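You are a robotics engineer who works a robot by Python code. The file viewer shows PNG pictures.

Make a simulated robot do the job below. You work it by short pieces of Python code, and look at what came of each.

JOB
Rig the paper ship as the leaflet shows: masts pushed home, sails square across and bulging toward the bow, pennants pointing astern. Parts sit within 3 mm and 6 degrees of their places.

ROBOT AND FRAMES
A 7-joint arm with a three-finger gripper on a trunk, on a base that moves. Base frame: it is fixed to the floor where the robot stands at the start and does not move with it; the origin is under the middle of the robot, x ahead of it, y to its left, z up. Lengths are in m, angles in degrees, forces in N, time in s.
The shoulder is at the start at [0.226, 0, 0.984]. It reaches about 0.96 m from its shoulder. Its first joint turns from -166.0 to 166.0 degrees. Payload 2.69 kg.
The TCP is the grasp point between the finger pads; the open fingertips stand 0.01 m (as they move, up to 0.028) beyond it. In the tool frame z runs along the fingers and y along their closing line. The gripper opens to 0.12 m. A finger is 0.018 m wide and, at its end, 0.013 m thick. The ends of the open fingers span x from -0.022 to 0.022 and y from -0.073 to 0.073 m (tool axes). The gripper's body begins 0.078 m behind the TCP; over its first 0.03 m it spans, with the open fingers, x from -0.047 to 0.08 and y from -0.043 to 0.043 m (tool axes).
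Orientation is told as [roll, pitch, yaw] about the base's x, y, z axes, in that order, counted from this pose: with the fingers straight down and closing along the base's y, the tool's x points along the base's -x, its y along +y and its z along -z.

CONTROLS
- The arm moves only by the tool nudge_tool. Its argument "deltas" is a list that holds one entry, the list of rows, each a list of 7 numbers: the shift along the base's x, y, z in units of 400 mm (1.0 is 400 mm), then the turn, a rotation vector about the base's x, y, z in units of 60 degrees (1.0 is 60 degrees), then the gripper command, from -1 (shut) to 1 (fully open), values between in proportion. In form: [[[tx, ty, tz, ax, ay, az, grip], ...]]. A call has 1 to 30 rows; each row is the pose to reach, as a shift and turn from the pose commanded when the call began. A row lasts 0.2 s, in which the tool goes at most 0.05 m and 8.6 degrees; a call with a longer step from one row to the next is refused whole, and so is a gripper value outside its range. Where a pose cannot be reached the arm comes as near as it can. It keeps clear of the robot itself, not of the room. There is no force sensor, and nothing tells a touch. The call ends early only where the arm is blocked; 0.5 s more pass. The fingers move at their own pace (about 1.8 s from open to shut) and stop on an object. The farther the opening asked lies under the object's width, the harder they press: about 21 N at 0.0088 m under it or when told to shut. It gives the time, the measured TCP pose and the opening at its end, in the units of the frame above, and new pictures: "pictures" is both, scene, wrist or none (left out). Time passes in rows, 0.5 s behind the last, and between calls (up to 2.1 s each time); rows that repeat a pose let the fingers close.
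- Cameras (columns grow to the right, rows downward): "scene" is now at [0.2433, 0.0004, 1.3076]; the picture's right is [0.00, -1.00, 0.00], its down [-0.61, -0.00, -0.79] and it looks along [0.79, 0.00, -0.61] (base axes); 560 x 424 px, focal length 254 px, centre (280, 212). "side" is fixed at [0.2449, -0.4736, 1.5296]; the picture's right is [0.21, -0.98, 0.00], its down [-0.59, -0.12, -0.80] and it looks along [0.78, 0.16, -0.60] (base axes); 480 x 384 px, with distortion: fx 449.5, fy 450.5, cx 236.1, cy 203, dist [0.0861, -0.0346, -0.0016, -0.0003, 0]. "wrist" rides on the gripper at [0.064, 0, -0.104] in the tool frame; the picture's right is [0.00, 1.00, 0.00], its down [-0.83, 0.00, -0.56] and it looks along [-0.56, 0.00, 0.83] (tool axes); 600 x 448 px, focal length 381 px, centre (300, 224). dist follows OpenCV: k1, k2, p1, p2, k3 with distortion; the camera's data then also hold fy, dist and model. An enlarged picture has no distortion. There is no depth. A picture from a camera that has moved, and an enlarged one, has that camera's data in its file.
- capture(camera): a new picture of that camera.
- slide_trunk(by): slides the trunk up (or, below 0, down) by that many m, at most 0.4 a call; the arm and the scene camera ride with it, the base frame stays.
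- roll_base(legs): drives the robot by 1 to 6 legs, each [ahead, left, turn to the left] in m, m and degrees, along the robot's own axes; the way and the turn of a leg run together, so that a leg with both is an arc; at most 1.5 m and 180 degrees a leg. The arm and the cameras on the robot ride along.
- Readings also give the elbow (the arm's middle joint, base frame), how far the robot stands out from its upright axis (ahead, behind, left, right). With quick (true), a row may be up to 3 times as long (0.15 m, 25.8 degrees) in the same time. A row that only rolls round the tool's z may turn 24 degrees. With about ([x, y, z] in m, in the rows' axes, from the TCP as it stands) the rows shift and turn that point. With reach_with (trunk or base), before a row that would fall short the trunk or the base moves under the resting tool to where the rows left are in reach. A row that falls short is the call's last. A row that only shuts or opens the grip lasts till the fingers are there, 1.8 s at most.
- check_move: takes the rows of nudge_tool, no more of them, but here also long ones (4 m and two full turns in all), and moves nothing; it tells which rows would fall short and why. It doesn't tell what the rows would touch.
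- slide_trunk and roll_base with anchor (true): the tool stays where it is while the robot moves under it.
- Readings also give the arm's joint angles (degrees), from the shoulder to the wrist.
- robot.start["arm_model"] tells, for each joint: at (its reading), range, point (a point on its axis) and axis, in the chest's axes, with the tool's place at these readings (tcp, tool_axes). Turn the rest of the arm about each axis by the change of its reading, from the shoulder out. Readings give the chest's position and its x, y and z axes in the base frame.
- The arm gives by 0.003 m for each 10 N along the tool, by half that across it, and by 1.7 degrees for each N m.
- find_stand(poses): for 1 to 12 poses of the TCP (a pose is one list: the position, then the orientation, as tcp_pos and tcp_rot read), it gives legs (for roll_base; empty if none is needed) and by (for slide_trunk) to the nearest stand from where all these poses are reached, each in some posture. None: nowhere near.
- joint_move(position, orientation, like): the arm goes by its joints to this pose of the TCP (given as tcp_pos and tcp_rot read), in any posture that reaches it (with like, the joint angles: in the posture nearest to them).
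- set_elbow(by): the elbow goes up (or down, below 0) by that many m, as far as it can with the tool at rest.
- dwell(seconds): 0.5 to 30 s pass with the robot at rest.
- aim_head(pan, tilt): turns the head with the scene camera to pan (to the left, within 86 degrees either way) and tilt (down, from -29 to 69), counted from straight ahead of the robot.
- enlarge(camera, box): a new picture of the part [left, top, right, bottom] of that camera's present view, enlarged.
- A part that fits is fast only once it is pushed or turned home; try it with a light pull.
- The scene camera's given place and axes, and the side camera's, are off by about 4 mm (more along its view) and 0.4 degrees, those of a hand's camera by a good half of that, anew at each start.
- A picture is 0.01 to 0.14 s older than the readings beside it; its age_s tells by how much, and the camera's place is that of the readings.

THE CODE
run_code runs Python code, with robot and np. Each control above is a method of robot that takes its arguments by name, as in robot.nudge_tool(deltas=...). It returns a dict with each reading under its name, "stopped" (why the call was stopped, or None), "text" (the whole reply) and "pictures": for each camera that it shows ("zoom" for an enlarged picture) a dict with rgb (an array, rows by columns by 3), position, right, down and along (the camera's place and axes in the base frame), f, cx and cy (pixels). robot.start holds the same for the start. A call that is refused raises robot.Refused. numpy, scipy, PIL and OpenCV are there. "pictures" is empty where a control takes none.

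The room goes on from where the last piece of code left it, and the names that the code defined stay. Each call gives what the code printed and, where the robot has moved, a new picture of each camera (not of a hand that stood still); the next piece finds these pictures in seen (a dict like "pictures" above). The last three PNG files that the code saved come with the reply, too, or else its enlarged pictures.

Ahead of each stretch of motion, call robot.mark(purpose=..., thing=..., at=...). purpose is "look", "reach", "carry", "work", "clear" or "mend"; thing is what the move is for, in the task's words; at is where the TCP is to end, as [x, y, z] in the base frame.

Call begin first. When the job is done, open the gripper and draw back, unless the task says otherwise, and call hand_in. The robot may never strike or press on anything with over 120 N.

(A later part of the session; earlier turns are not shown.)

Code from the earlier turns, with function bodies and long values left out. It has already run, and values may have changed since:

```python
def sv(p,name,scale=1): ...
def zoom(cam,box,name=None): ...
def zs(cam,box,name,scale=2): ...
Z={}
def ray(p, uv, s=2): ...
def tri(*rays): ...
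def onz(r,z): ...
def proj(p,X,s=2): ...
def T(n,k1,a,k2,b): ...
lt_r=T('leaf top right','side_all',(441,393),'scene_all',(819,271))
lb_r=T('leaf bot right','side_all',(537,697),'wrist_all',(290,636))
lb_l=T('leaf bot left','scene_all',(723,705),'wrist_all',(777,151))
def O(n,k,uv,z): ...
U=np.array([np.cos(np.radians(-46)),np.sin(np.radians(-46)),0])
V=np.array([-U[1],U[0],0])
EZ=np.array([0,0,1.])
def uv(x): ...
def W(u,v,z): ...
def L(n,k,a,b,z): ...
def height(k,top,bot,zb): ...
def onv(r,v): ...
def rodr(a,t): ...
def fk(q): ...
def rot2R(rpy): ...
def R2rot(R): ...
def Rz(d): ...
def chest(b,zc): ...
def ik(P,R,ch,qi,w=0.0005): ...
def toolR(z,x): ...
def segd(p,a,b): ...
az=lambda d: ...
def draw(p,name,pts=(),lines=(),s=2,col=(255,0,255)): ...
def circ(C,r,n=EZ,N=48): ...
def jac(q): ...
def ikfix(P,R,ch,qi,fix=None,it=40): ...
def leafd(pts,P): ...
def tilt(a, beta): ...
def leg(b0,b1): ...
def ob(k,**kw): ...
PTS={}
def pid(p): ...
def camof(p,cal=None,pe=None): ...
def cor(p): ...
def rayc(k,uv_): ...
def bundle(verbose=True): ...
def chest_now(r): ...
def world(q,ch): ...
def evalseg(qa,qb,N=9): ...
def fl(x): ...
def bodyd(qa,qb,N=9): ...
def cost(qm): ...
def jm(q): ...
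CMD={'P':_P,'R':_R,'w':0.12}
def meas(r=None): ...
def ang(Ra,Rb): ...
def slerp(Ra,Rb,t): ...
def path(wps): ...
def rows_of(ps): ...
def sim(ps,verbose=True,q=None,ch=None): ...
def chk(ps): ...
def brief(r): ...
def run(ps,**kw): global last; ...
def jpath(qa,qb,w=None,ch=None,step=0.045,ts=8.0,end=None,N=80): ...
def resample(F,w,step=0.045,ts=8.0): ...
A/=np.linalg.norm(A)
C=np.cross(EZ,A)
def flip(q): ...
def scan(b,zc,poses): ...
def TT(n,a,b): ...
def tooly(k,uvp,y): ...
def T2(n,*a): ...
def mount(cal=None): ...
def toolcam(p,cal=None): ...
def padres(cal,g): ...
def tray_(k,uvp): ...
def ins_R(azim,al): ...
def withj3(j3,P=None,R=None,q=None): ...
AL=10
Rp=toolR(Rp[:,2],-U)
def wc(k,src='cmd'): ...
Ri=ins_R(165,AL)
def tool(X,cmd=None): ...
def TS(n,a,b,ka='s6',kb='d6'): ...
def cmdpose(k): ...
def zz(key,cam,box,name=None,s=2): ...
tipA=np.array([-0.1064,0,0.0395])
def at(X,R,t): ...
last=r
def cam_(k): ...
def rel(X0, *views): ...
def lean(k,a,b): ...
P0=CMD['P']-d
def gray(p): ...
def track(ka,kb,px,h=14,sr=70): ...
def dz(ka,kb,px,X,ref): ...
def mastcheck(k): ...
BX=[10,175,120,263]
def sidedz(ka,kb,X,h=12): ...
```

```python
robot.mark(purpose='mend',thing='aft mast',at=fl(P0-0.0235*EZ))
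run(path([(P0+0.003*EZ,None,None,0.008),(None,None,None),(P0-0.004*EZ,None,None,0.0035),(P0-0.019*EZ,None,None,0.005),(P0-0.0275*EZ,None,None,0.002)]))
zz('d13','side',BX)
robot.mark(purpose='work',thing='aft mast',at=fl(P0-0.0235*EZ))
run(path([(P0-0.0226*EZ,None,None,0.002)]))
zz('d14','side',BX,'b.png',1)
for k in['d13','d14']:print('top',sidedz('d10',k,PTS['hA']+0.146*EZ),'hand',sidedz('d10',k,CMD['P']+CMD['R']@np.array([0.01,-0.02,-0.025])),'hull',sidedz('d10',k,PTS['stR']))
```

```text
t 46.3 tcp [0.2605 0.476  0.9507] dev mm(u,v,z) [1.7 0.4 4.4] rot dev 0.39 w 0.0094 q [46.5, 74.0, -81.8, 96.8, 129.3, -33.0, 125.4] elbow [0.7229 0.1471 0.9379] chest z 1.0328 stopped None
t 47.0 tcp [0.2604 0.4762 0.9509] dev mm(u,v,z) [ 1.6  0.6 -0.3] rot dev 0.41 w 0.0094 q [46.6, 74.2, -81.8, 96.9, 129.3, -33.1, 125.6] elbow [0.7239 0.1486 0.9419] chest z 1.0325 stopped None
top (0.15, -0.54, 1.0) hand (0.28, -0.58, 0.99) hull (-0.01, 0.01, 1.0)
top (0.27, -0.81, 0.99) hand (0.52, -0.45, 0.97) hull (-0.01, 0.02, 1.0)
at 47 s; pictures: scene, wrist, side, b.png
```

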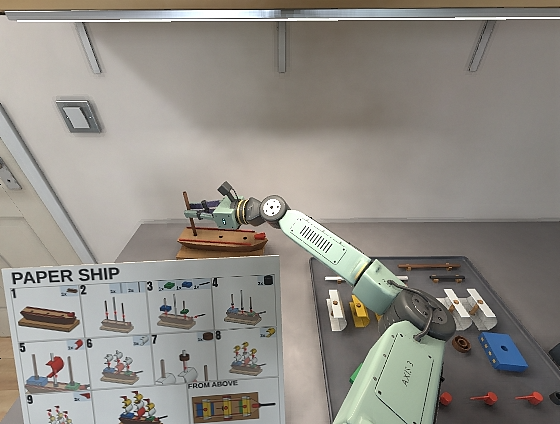

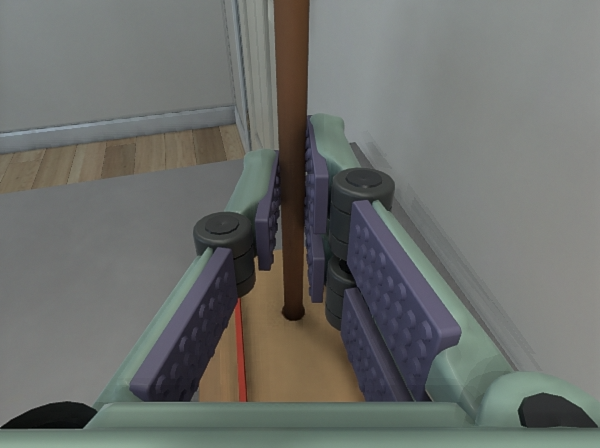

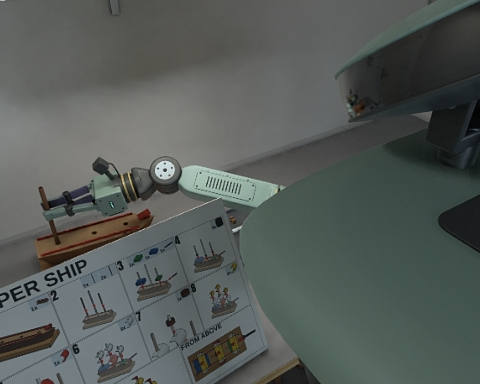

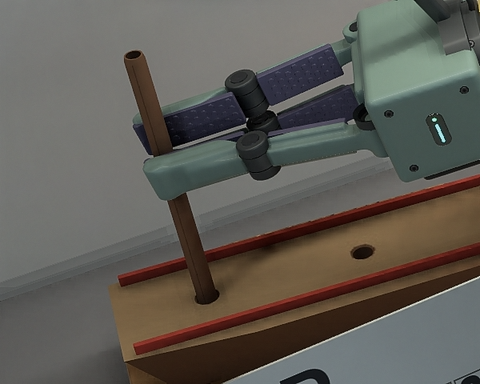

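```python
robot.mark(purpose='clear',thing='aft mast',at=fl(CMD['P']+0.04*az(-15)))
run(path([(None,None,0.026)]))
zz('d15','side',BX);zz('s15','scene',[160,175,253,245],'a.png');zz('w15','wrist',[200,0,400,360],'b.png',1)
for k in['d14','d15']:print('top',sidedz('d10',k,PTS['hA']+0.146*EZ),'body',track('d10',k,(880,262),h=20,sr=40),'hull',sidedz('d10',k,PTS['stR']))
c=cor(Z['d10']);print('px per mm up',proj(c,CMD['P']+0.001*EZ)-proj(c,CMD['P']))
for k in['d11','d12','d13']:print(k,track('d10',k,(880,262),h=20,sr=40))
```

```text
t 47.8 tcp [0.2603 0.4763 0.9509] dev mm(u,v,z) [ 1.5  0.6 -0.3] rot dev 0.22 w 0.0262 q [46.5, 74.2, -81.8, 96.9, 129.2, -33.1, 125.7] elbow [0.7239 0.1486 0.9419] chest z 1.0326 stopped None
top (0.27, -0.81, 0.99) body (array([-3.6071, -3.2318]), np.float32(0.9543282)) hull (-0.01, 0.02, 1.0)
top (0.12, -1.49, 0.99) body (array([-4.0293, -3.4606]), np.float32(0.9842501)) hull (0.02, 0.02, 1.0)
px per mm up [-0.9662 -3.3126]
d11 (array([-3.7537, -2.8775]), np.float32(0.9778564))
d12 (array([ -5.9251, -11.3689]), np.float32(0.9802902))
d13 (array([-2.1822, -1.4276]), np.float32(0.98347515))
at 48 s; pictures: scene, wrist, side, a.png, b.png
```

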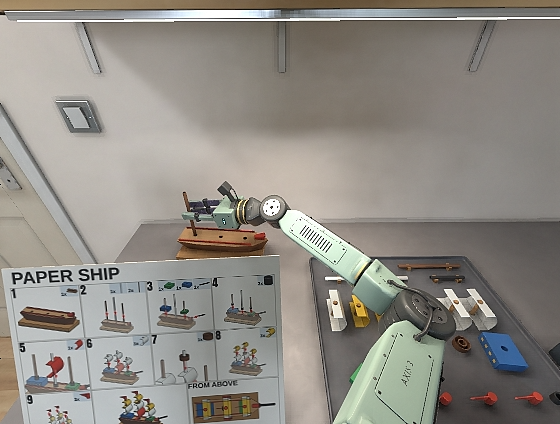

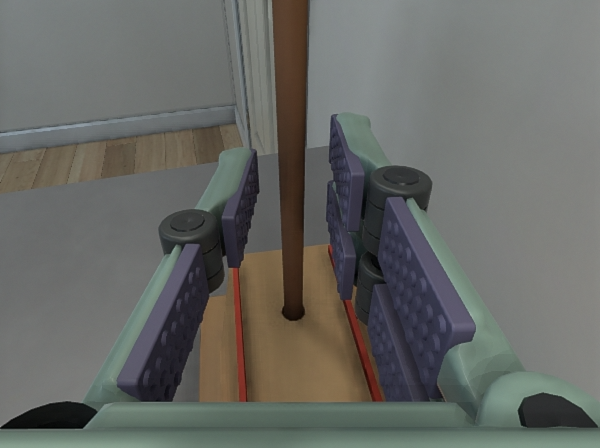

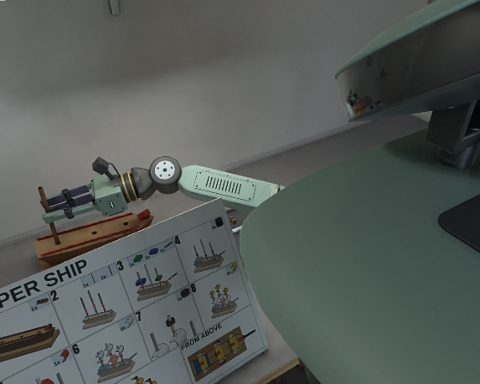

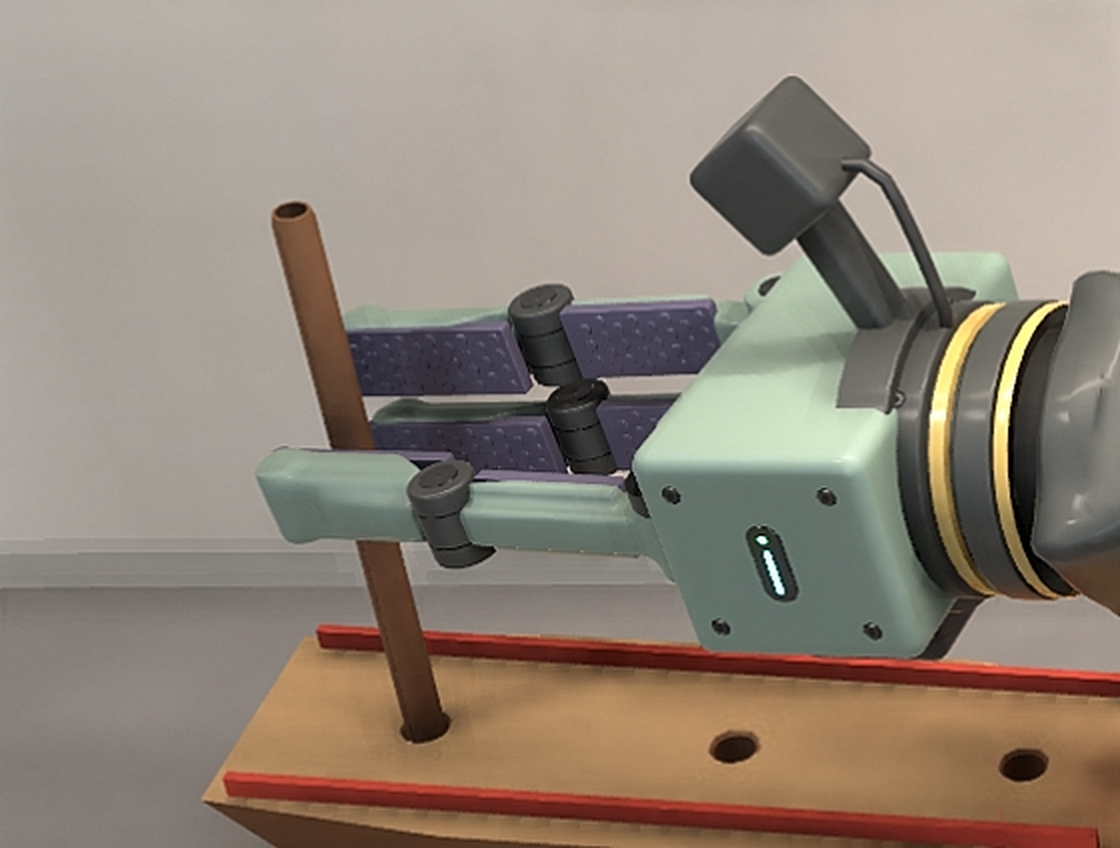

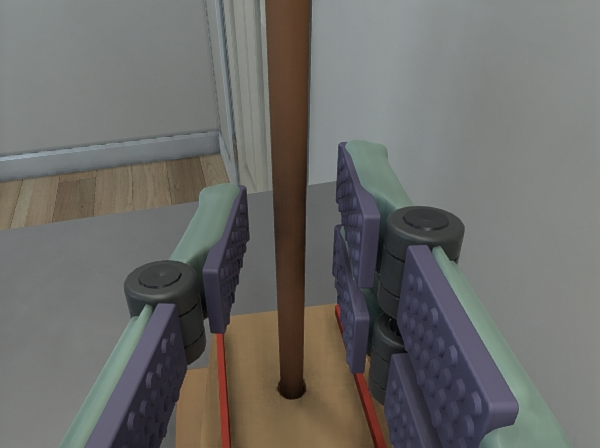

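```python
robot.mark(purpose='work',thing='aft mast',at=fl(CMD['P']+0.004*EZ))
run(path([(None,None,0.0087),(None,None,None),(CMD['P']+0.004*EZ,None,None,0.002)]))
zz('d16','side',BX);zz('w16','wrist',[220,100,380,320],'b.png',1)
for k in['d15','d16']:print('top',sidedz('d10',k,PTS['hA']+0.146*EZ),'body',track('d10',k,(880,262),h=20,sr=40),'hull',sidedz('d10',k,PTS['stR']))
```

```text
t 49.4 tcp [0.2587 0.4761 0.9555] dev mm(u,v,z) [-0.   0.5  0.3] rot dev 0.23 w 0.0091 q [46.5, 74.7, -81.5, 96.9, 129.3, -33.1, 126.2] elbow [0.7259 0.1518 0.9439] chest z 1.0326 stopped None
top (0.12, -1.49, 0.99) body (array([-4.0293, -3.4606]), np.float32(0.9842501)) hull (0.02, 0.02, 1.0)
top (5.14, -1.1, 0.99) body (array([ -6.8183, -19.4173]), np.float32(0.96252674)) hull (0.0, 0.01, 1.0)
at 49 s; pictures: scene, wrist, side, b.png
```

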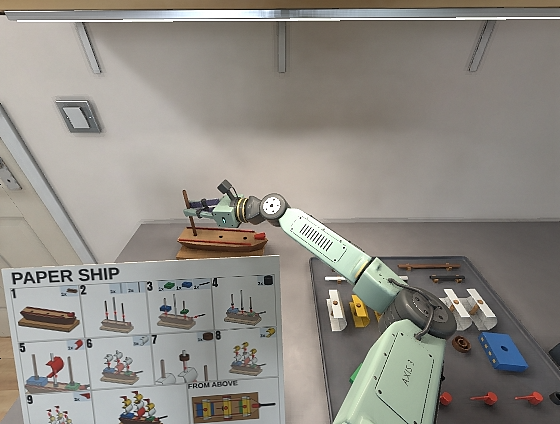

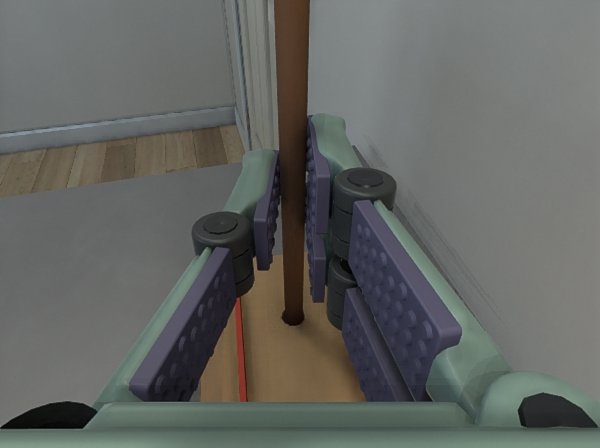

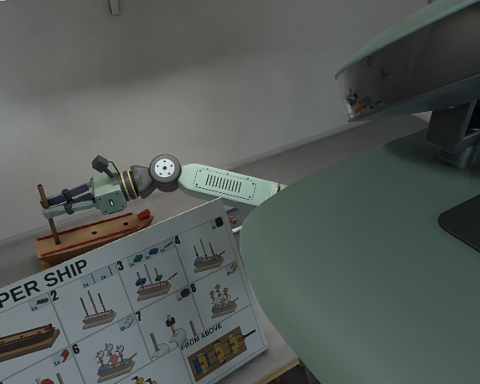

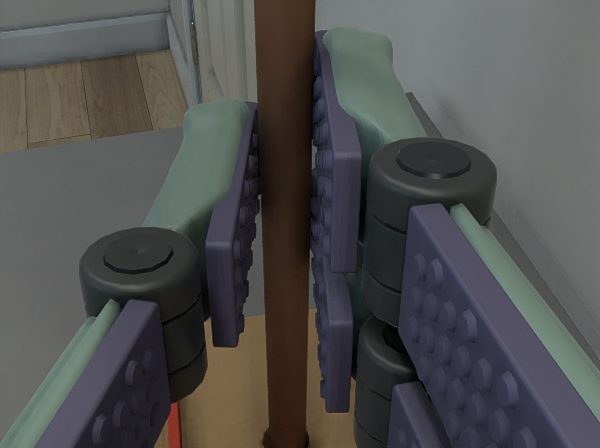

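```python
zz('L2','scene',[80,280,173,350],'a.png');zz('L3','scene',[135,275,228,345],'b.png')
```

```text
at 49 s; pictures: a.png, b.png
```

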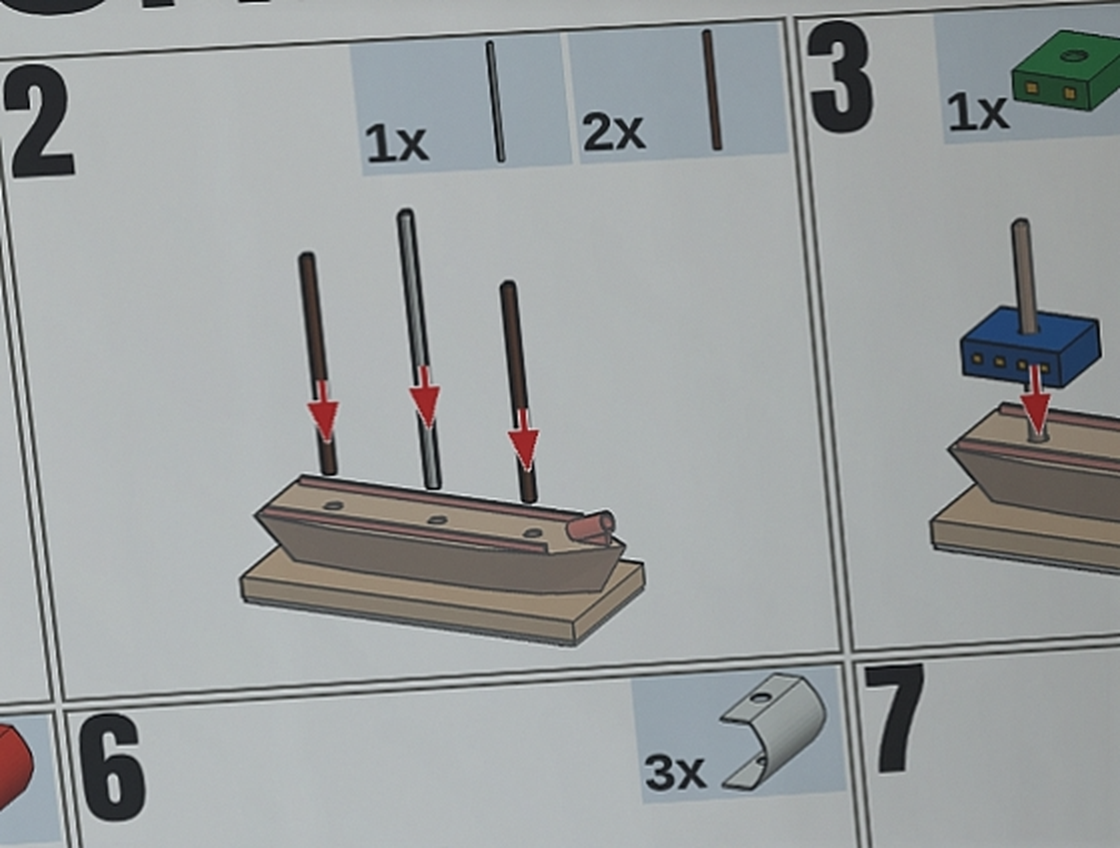

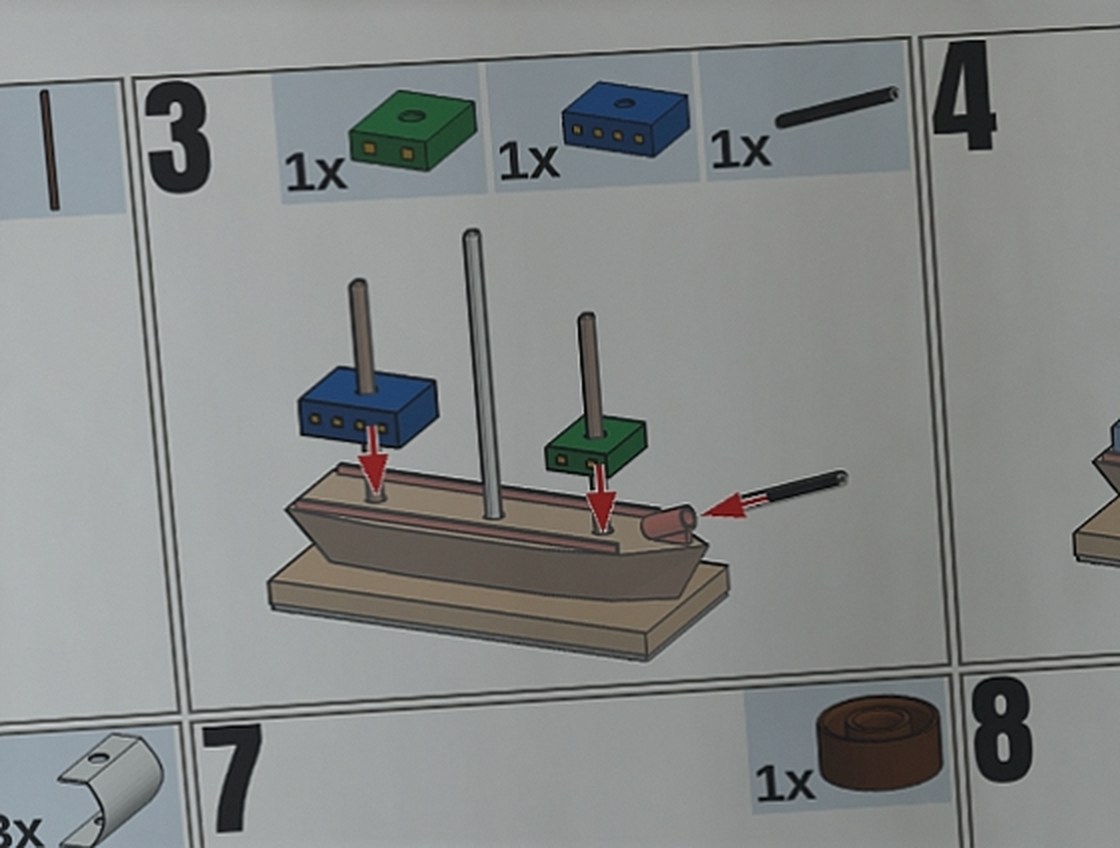

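```python
n_=np.cross(lb_r-lb_l,lt_r-lb_r);n_/=np.linalg.norm(n_)
def onleaf(k,px):
    o,d=rayc(k,px);return o+d*((lb_l+0.006*V-o)@n_)/(d@n_)
def D(k,a,b): return np.linalg.norm(onleaf(k,a)-onleaf(k,b))
h2=D('L2',(240,577),(645,563));h3=D('L3',(268,580),(729,565))
m2=[D('L2',(306,256.5),(330,471.5)),D('L2',(405,213),(433,485.5)),D('L2',(508,285),(529,499))]
m3=[D('L3',(358,283),(376,497)),D('L3',(472,233),(494,515)),D('L3',(587,317),(602,530))]
sc_=np.mean(np.array([0.1706,0.2176,0.1706])/np.array(m2))*h2/h3
print(np.array([0.1706,0.2176,0.1706])/np.array(m2),'above deck',np.array(m3)*sc_,'depth',np.array([0.1706,0.2176,0.1706])-np.array(m3)*sc_)
x,r=tri(rayc('s15',(290,210)),rayc('d11',(264,109)));print('top',uv(x),r,x[2]-PTS['hA'][2])
```

```text
[5.8803 5.9158 5.8801] above deck [0.1478 0.1949 0.1479] depth [0.0228 0.0227 0.0227]
top [0.2408 0.4799 1.008 ] [0.0003 0.0003] 0.1477160557952587
at 49 s; pictures: none, as the robot has not moved
```

```python
robot.mark(purpose='mend',thing='aft mast',at=fl(P0-0.0235*EZ))
run(path([(None,None,0.0),(P0+0.003*EZ,None,None,0.008),(None,None,None),(P0-0.004*EZ,None,None,0.0035),(P0-0.019*EZ,None,None,0.005),(P0-0.0285*EZ,None,None,0.002),(None,None,None)]))
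zz('d17','side',BX)
robot.mark(purpose='work',thing='aft mast',at=fl(P0-0.021*EZ))
run(path([(P0-0.0245*EZ,None,None,0.002),(None,None,0.0091),(None,None,None),(P0-0.021*EZ,None,None,0.0012)]))
zz('d18','side',BX);zz('w18','wrist',[220,100,380,320],'b.png',1)
for k in['d17','d18']:print('top',sidedz('d10',k,PTS['hA']+0.146*EZ),'body',track('d10',k,(880,262),h=20,sr=40),'hull',sidedz('d10',k,PTS['stR']))
```

```text
t 53.3 tcp [0.2593 0.4754 0.9508] dev mm(u,v,z) [ 0.5 -0.2  5.5] rot dev 0.54 w 0.0091 q [46.6, 74.6, -81.9, 96.9, 130.1, -32.7, 125.1] elbow [0.7232 0.1507 0.9372] chest z 1.0297 stopped None
t 55.0 tcp [0.2584 0.4762 0.9529] dev mm(u,v,z) [-0.3  0.6  0.1] rot dev 0.10 w 0.0096 q [46.3, 75.2, -81.6, 96.5, 130.3, -33.5, 125.7] elbow [0.7253 0.1533 0.9415] chest z 1.0272 stopped None
top (0.0, -0.13, 1.0) body (array([-0.5062,  0.2854]), np.float32(0.9819187)) hull (-0.03, 0.02, 1.0)
top (0.36, -1.41, 0.99) body (array([ -6.1714, -15.2873]), np.float32(0.9766289)) hull (-0.03, 0.01, 1.0)
at 55 s; pictures: scene, wrist, side, b.png
```

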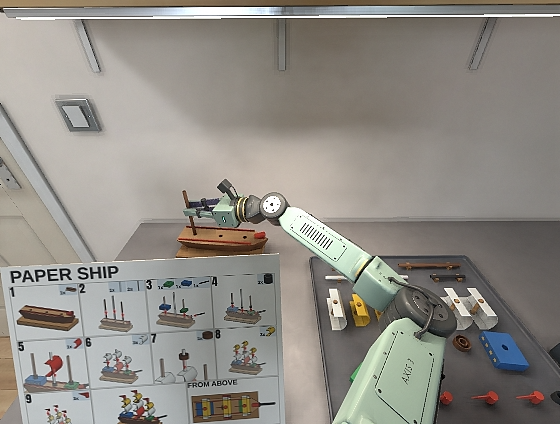

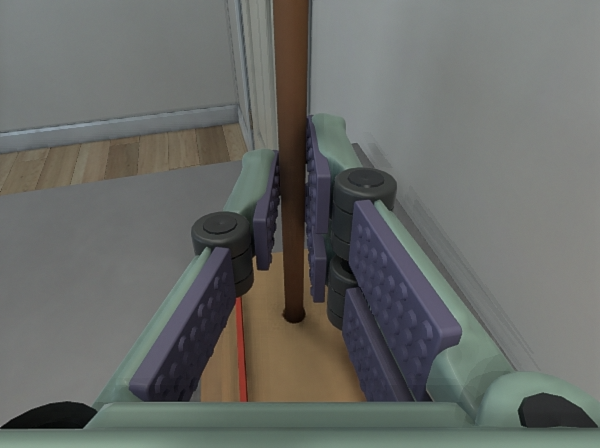

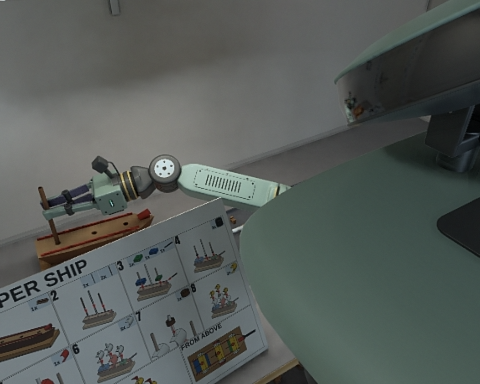

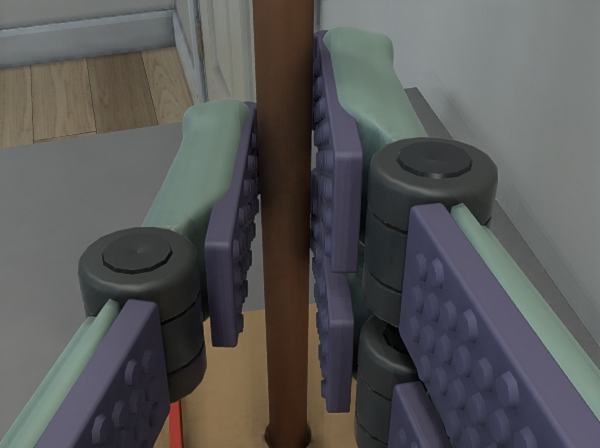

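```python
print('px/mm',Z['w18']['f']*2/0.138/1000)
for n,px in[('left tip',(440,230)),('left rear',(450,500)),('right tip',(700,90)),('right rear',(690,320)),('right2',(680,600)),('mast',(570,40))]:print(n,track('w16','w18',px,h=22,sr=34))
robot.mark(purpose='clear',thing='aft mast',at=fl(CMD['P']+0.04*az(-15)))
run(path([(None,None,0.026)]))
zz('d19','side',BX,'a.png',1)
for k in['d15','d18','d19']:print('top',sidedz('d10',k,PTS['hA']+0.146*EZ))
```

```text
px/mm 11.24927536231884
left tip (array([ 9.607 , -3.4872]), np.float32(0.9096751))
left rear (array([-1.865 , -0.1634]), np.float32(0.9967399))
right tip (array([ 0.7377, -0.2949]), np.float32(0.99303526))
right rear (array([ 1.8668, -0.1104]), np.float32(0.9962238))
right2 (array([1.4858, 1.1575]), np.float32(0.9891972))
mast (array([-0.351 , 10.3867]), np.float32(0.95983696))
t 55.8 tcp [0.2583 0.4762 0.9529] dev mm(u,v,z) [-0.5  0.6  0.1] rot dev 0.25 w 0.0262 q [46.3, 75.2, -81.6, 96.5, 130.3, -33.5, 125.7] elbow [0.7253 0.1533 0.9415] chest z 1.0272 stopped None
top (0.12, -1.49, 0.99)
top (0.36, -1.41, 0.99)
top (0.02, -1.49, 0.99)
at 56 s; pictures: scene, wrist, side, a.png
```

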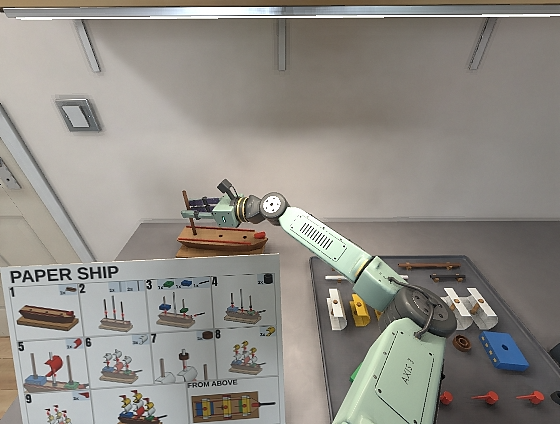

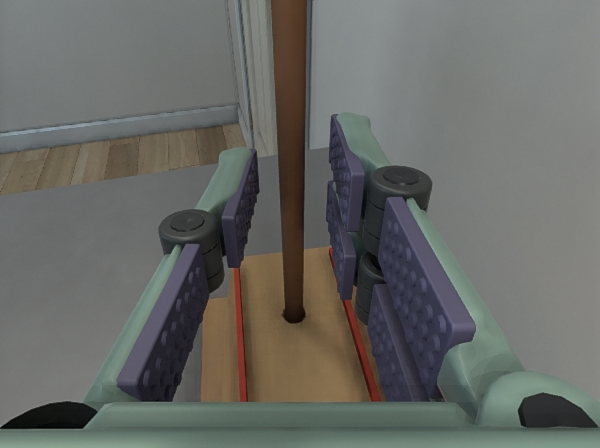

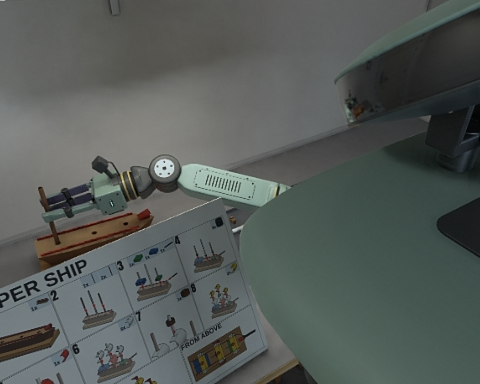

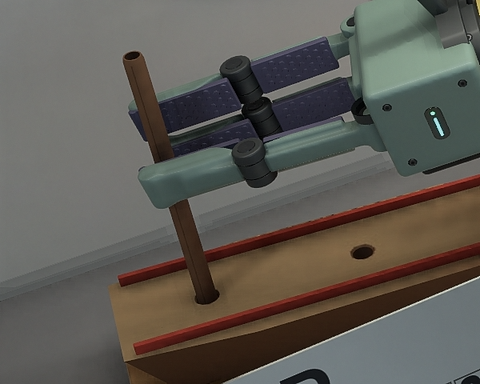

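```python
for k,px in[('w4',(205,10)),('w4',(318,520)),('w5',(122,10)),('w5',(290,620)),('w3f',(268,10))]:print(uv(onz(ray(wc(k),px),0.8185)))
G2=W(0.7195,0.3525,0.818);Pg=G2-0.0205*Rp[:,2]
Pc=CMD['P'].copy()
ps=path([(Pc+0.04*az(-15)+0.008*EZ,None,None,0.025),(W(.44,.43,1.01),Ri,None),(W(.60,.39,.975),slerp(Rp,Ri,.5),None),(Pg+0.06*EZ,Rp,None),(Pg+0.022*EZ,Rp,None,0.022)]);sim(ps)
robot.mark(purpose='reach',thing='main mast',at=fl(Pg))
run(ps)
zz('w20','wrist',[150,20,450,330],'a.png')
```

```text
[0.6287 0.3529 0.8185]
[0.7034 0.3525 0.8185]
[0.6223 0.352  0.8185]
[0.7033 0.3521 0.8185]
[0.6833 0.3529 0.8185]
sim: n 20 q [ 72. 110. -97. 103. 100. -84. 119.] elbow [0.809  0.0212 1.1481] min elbow z 0.938 leaf 0.167 err 0.0000 wrist top 1.171 margin 11
t 60.6 tcp [0.7152 0.3507 0.8606] dev mm(u,v,z) [-0.7 -1.8  0.4] rot dev 0.41 w 0.0262 q [72.7, 107.2, -94.8, 103.2, 96.7, -86.7, 119.7] elbow [0.8162 0.0237 1.1333] chest z 1.0309 stopped None
at 61 s; pictures: scene, wrist, side, a.png
```

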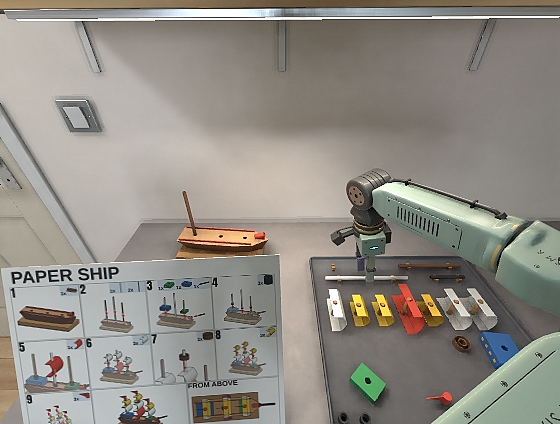

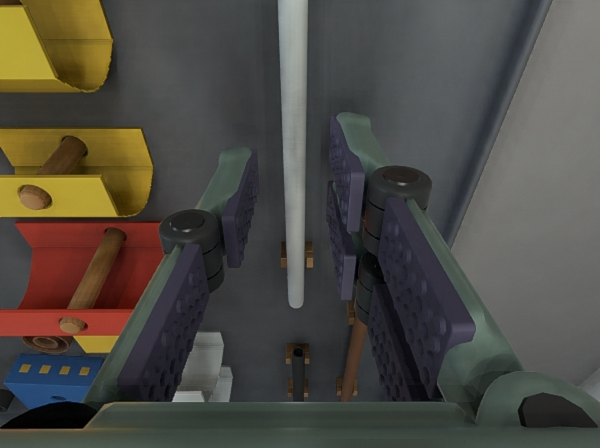

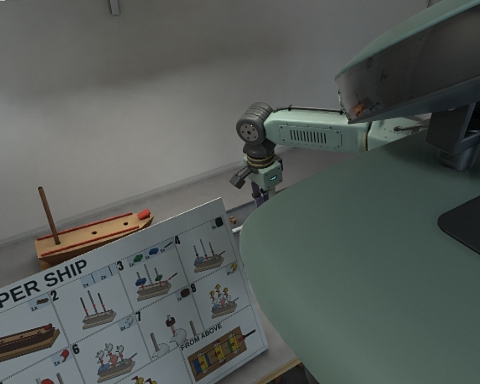

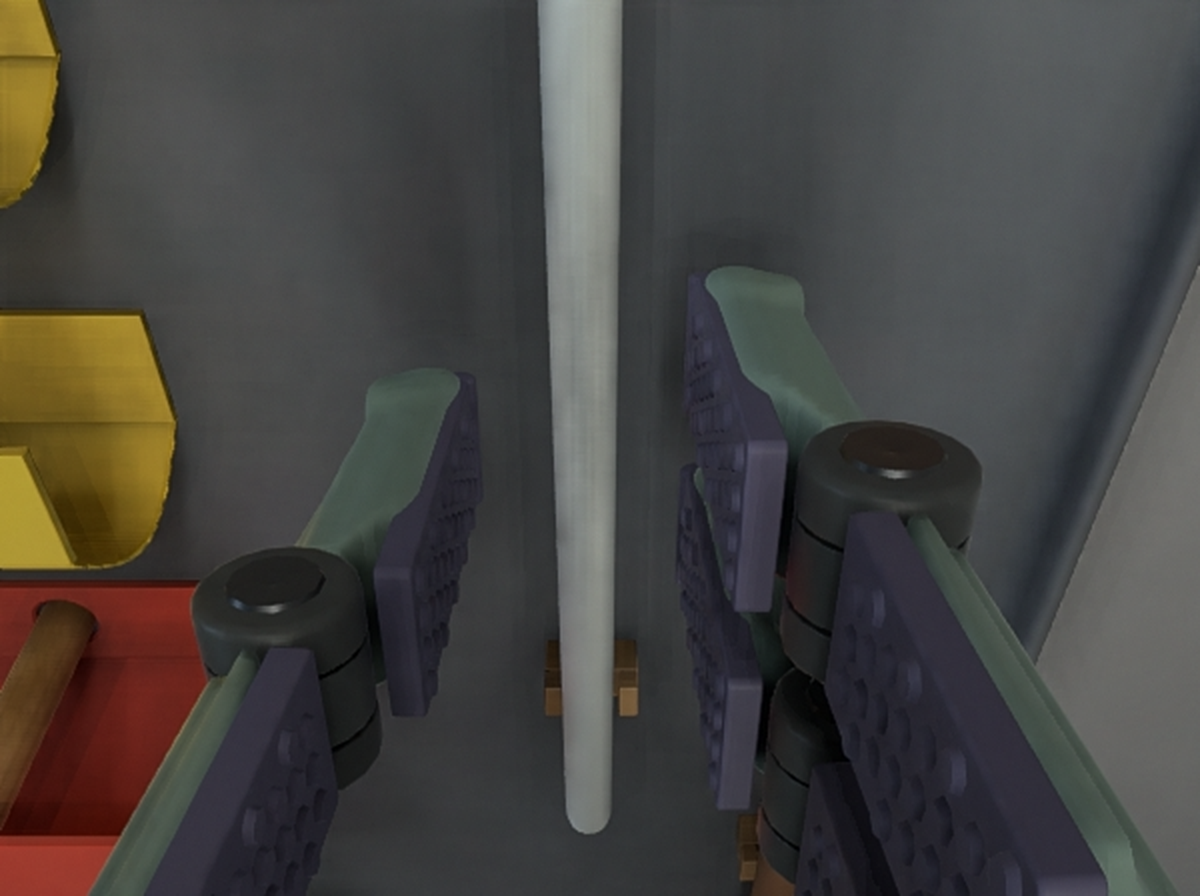

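```python
G2=W(0.7195,0.3528,0.818);Pg=G2-0.0205*Rp[:,2]
def pick_rod(Pg,name):
    robot.mark(purpose='reach',thing=name,at=fl(Pg))
    ok=run(path([(Pg+0.005*EZ,None,None,0.02),(Pg,None,None,0.005),(None,None,None),(None,None,0.0)]))
    assert ok and 0.007<last['width']<0.012
def carry_mast(Pg,hole,tip,name,mid=(.60,.405,.98),up=0.06):
    global last
    robot.mark(purpose='carry',thing=name,at=fl(at(hole-0.023*EZ,Ri,tip)))
    assert run(path([(Pg+0.012*EZ,None,None,0.012),(Pg+0.045*EZ,None,None,0.035),(W(*mid),slerp(Rp,Ri,.55),None)]))
    r=robot.set_elbow(by=up);last=r;brief(r)
    ps=path([(at(hole+0.085*A-0.01*C+0.06*EZ,Ri,tip),Ri,None),(at(hole+0.025*A+0.04*EZ,Ri,tip),None,None),(at(hole+0.008*EZ,Ri,tip),None,None,0.02)]);sim(ps)
    print([tuple(np.round(uv(P+R@tip)[[0,2]],3).tolist()) for P,R,w in ps]);run(ps)
OFF=P0+Ri@tipA-PTS['hA'];print('cmd-bundle',OFF@U,OFF@V,OFF[2])
pick_rod(Pg,'main mast')
tipM=tipA+0.0015*np.array([-np.cos(np.radians(AL)),0,np.sin(np.radians(AL))])
holeM=PTS['hM']+OFF
carry_mast(Pg,holeM,tipM,'main mast')
def around(cam,X,w,h=None):
    p=seen_now(cam);c=proj(p,X,1);h=h or w*0.76
    Wd,Ht={'scene':(560,424),'side':(480,384),'wrist':(600,448)}[cam]
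    x0=float(np.clip(c[0]-w/2,0,Wd-w));y0=float(np.clip(c[1]-h/2,0,Ht-h));return [x0,y0,x0+w,y0+h]
def seen_now(cam):
    if cam=='wrist':
        p=dict(robot.start['pictures']['wrist']);p['cmd']=(CMD['P'],CMD['R']);return wc(p)
    p=dict(robot.capture(camera=cam)['pictures'][cam]);p['cam']=cam;return cor(p)
zz('w21','wrist',[230,290,370,400],'a.png',1);zz('s21','scene',[175,185,268,255],'b.png');zz('d21','side',[55,185,135,250],'c.png')
```

```text
cmd-bundle -0.002037680114037139 0.0019383684811841713 0.0018831714668243738
t 62.3 tcp [0.7164 0.3515 0.8377] dev mm(u,v,z) [ 0.4 -1.3 -0.5] rot dev 0.41 w 0.0095 q [72.3, 106.1, -97.1, 103.6, 95.1, -84.7, 120.3] elbow [0.8141 0.0262 1.1259] chest z 1.0305 stopped None
t 65.3 tcp [0.5995 0.4036 0.9799] dev mm(u,v,z) [-0.5 -1.4 -0.1] rot dev 0.33 w 0.0095 q [71.4, 94.1, -75.3, 89.4, 127.3, -83.2, 118.8] elbow [0.8244 0.0342 1.0665] chest z 1.0329 stopped None
t 66.3 tcp [0.6    0.4036 0.9798] dev mm(u,v,z) [-0.  -1.4 -0.2] rot dev 0.24 w 0.0095 q [73.1, 103.6, -84.8, 89.3, 138.3, -76.1, 112.1] elbow [0.8192 0.0217 1.122 ] chest z 1.0324 stopped None
sim: n 10 q [ 56.  81. -84.  98. 145. -38. 116.] elbow [0.7711 0.1169 0.9827] min elbow z 0.983 leaf 0.193 err 0.0000 wrist top 1.149 margin 15
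[(0.608, 0.885), (0.556, 0.891), (0.504, 0.899), (0.452, 0.909), (0.4, 0.922), (0.371, 0.912), (0.342, 0.902), (0.333, 0.891), (0.325, 0.881), (0.317, 0.87)]
t 68.7 tcp [0.3353 0.4664 0.9822] dev mm(u,v,z) [-1.2 -1.7 -1.1] rot dev 0.14 w 0.0095 q [54.6, 74.4, -77.4, 98.3, 132.4, -41.9, 124.8] elbow [0.7581 0.1142 0.9413] chest z 1.0327 stopped None
at 69 s; pictures: scene, wrist, side, a.png, b.png, c.png
```

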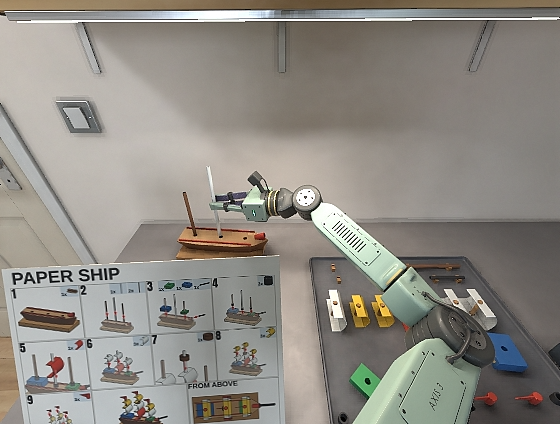

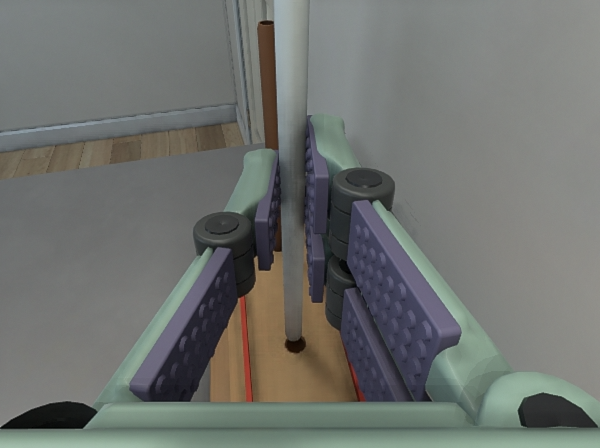

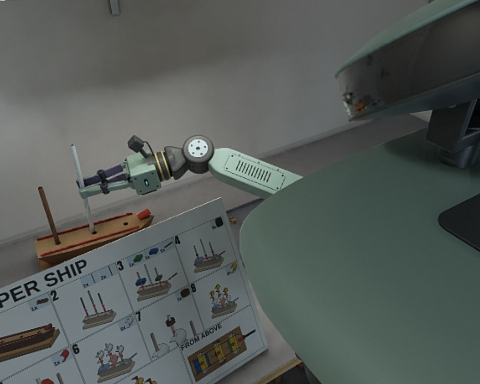

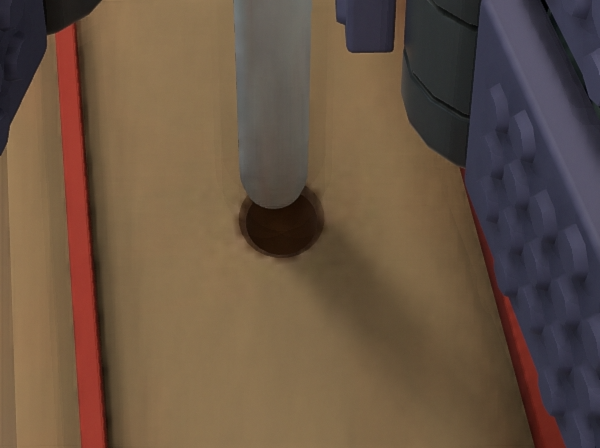

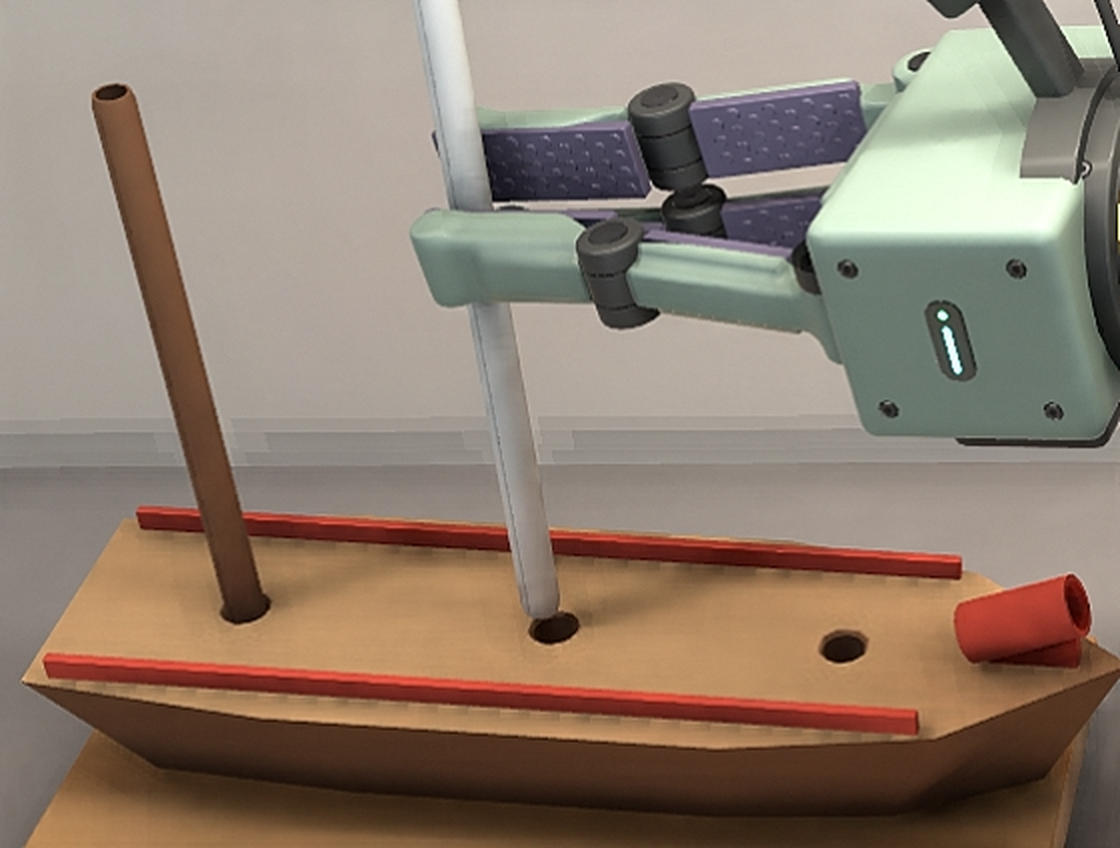

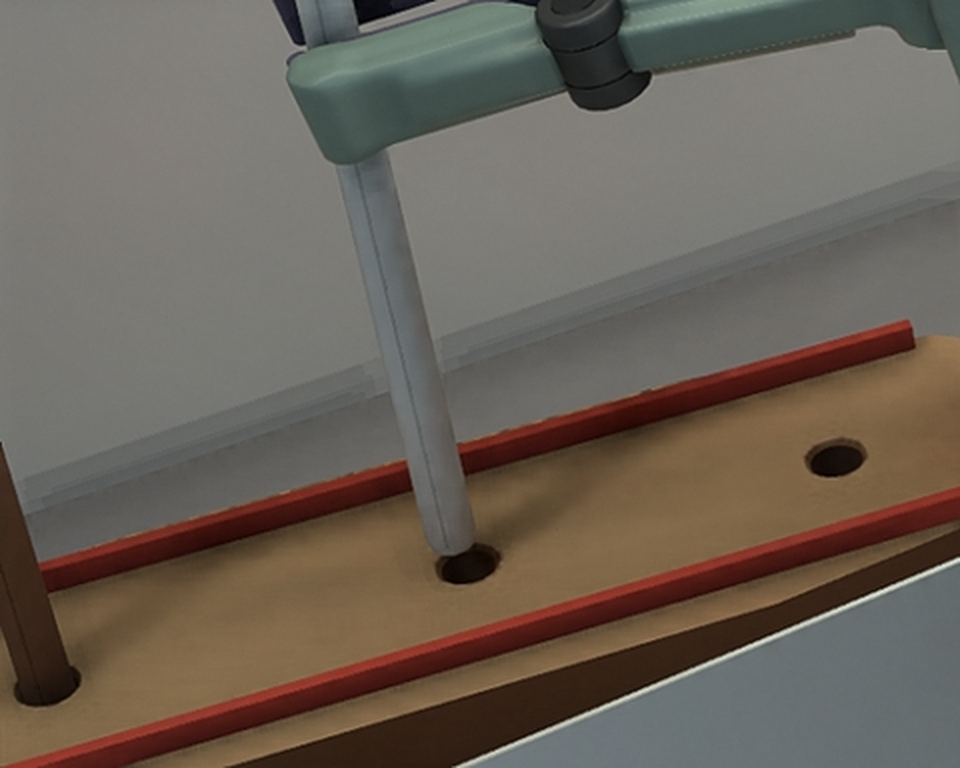

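```python
d=rel(holeM,('w21',(564,439),(547,367),3),('s21',(554,628),(541,608),1.5),('d21',(468,564),(450,542),1.5))
def seat_mast(d,name,topX,BX):
    P0=CMD['P']-d
    robot.mark(purpose='work',thing=name,at=fl(P0-0.023*EZ))
    assert run(path([(P0+0.003*EZ,None,None,0.005),(P0+0.0015*EZ,None,None,0.002),(P0-0.007*EZ,None,None,0.003)]))
    dv=(meas()[0]-CMD['P'])[2];assert dv<0.003,dv
    assert run(path([(P0-0.019*EZ,None,None,0.005),(P0-0.028*EZ,None,None,0.002),(None,None,None)]))
    zz('da','side',BX)
    run(path([(P0-0.0242*EZ,None,None,0.002),(None,None,0.0091),(None,None,None),(P0-0.0207*EZ,None,None,0.0012)]))
    zz('db','side',BX,'a.png')
    print('top',sidedz('da','db',topX),'hand',sidedz('da','db',CMD['P']+CMD['R']@np.array([0.01,-0.02,-0.025])))
    return P0
assert np.linalg.norm(d[:2])<0.004
P0M=seat_mast(d,'main mast',PTS['hM']+0.194*EZ,[25,140,160,248])
```

```text
rel mm (u,v,z) [-2.13 -0.57  6.78] res [ 0.3 -0.8 -0.1  0.3  0.9  0.2] sd [0.18 0.22 0.3 ]
t 70.1 tcp [0.337  0.4678 0.968 ] dev mm(u,v,z) [-1.7 -0.8 -1.5] rot dev 0.10 w 0.0095 q [55.0, 73.6, -78.7, 97.9, 133.1, -41.8, 122.8] elbow [0.7611 0.1158 0.9359] chest z 1.031 stopped None
t 72.0 tcp [0.3368 0.467  0.9511] dev mm(u,v,z) [-1.8 -1.6  2.6] rot dev 0.23 w 0.0095 q [55.2, 71.5, -79.4, 97.7, 132.2, -41.9, 121.3] elbow [0.76   0.1105 0.9233] chest z 1.0313 stopped None
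t 73.6 tcp [0.3389 0.466  0.9535] dev mm(u,v,z) [ 0.3 -2.7 -2.3] rot dev 0.28 w 0.0095 q [55.2, 71.9, -79.2, 97.9, 132.2, -41.9, 121.8] elbow [0.759  0.1096 0.9244] chest z 1.031 stopped None
top (2.7, -3.18, 0.99) hand (3.18, 0.69, 0.95)
at 74 s; pictures: scene, wrist, side, a.png
```

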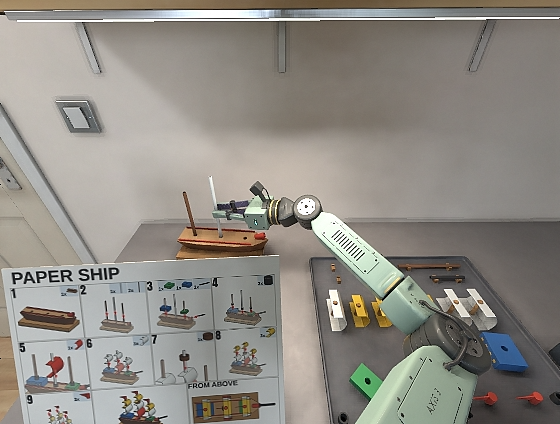

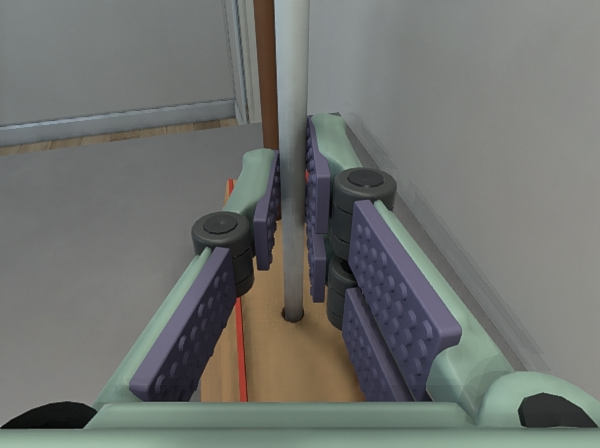

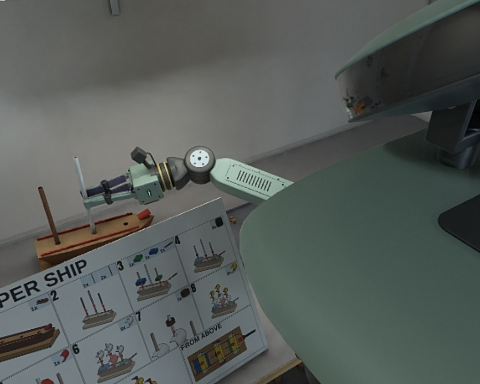

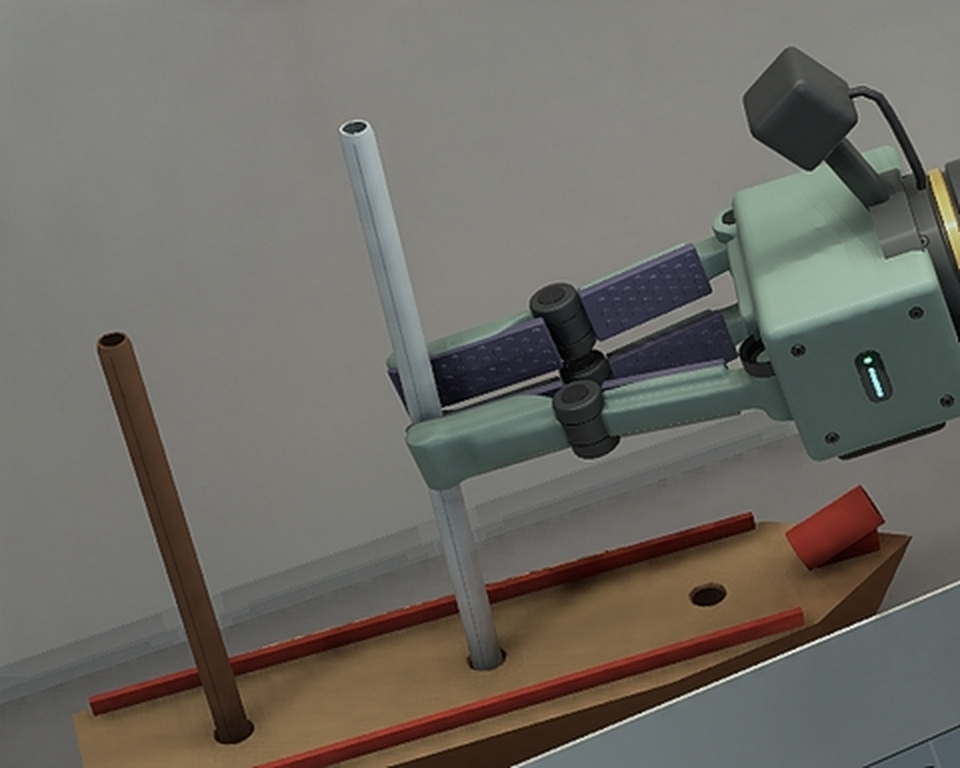

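```python
zz('s22','scene',[165,165,285,256],'a.png')
print(Z['db']['f']*2/1.0/1000)
```

```text
3.217
at 74 s; pictures: a.png
```

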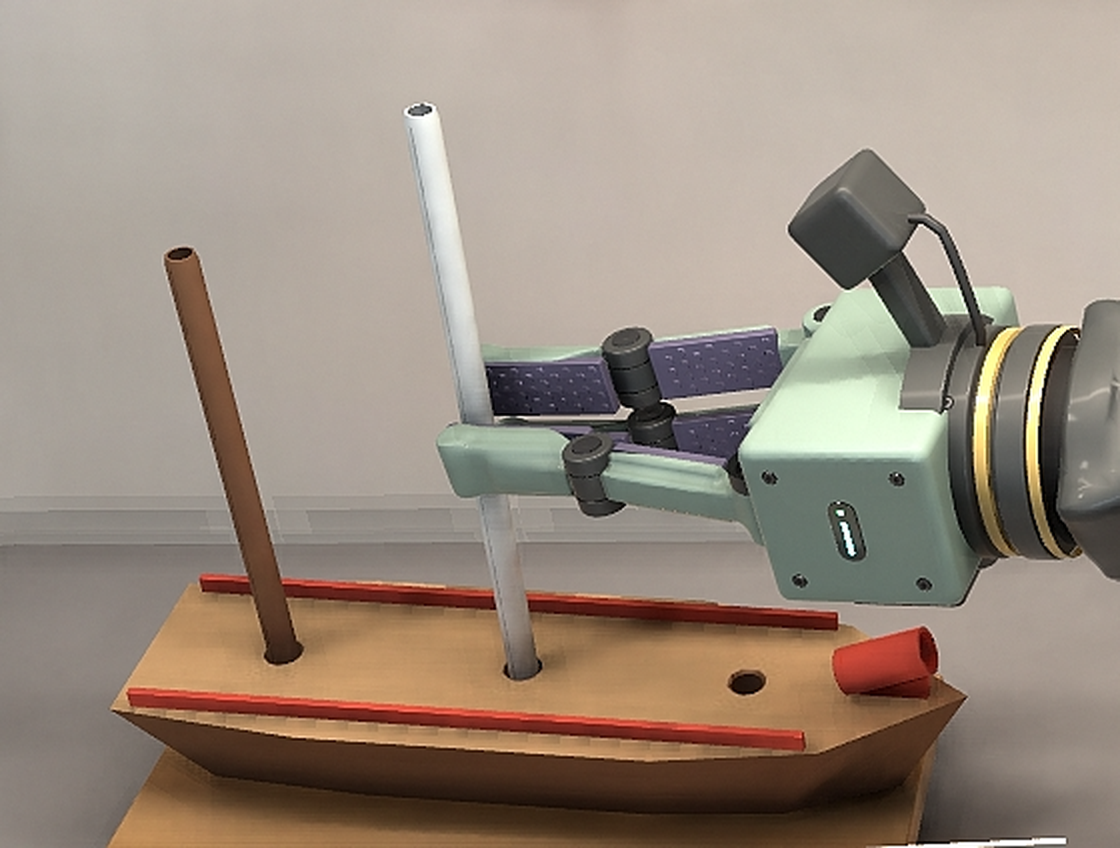

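```python
dA=rel(PTS['hA'],('s22',(283,653),(180,254),1),('db',(234,731),(114,340),1))
dM=rel(PTS['hM'],('s22',(523,668),(420,109),1),('db',(487,658),(355,127),1))
```

```text
rel mm (u,v,z) [  0.05  -0.21 148.03] res [-0.   0.5 -0.1 -0.4] sd [0.23 0.74 0.48]
rel mm (u,v,z) [ -0.85   1.37 196.68] res [-0.   0.5 -0.1 -0.5] sd [0.2  0.79 0.46]
at 74 s; pictures: none, as the robot has not moved
```

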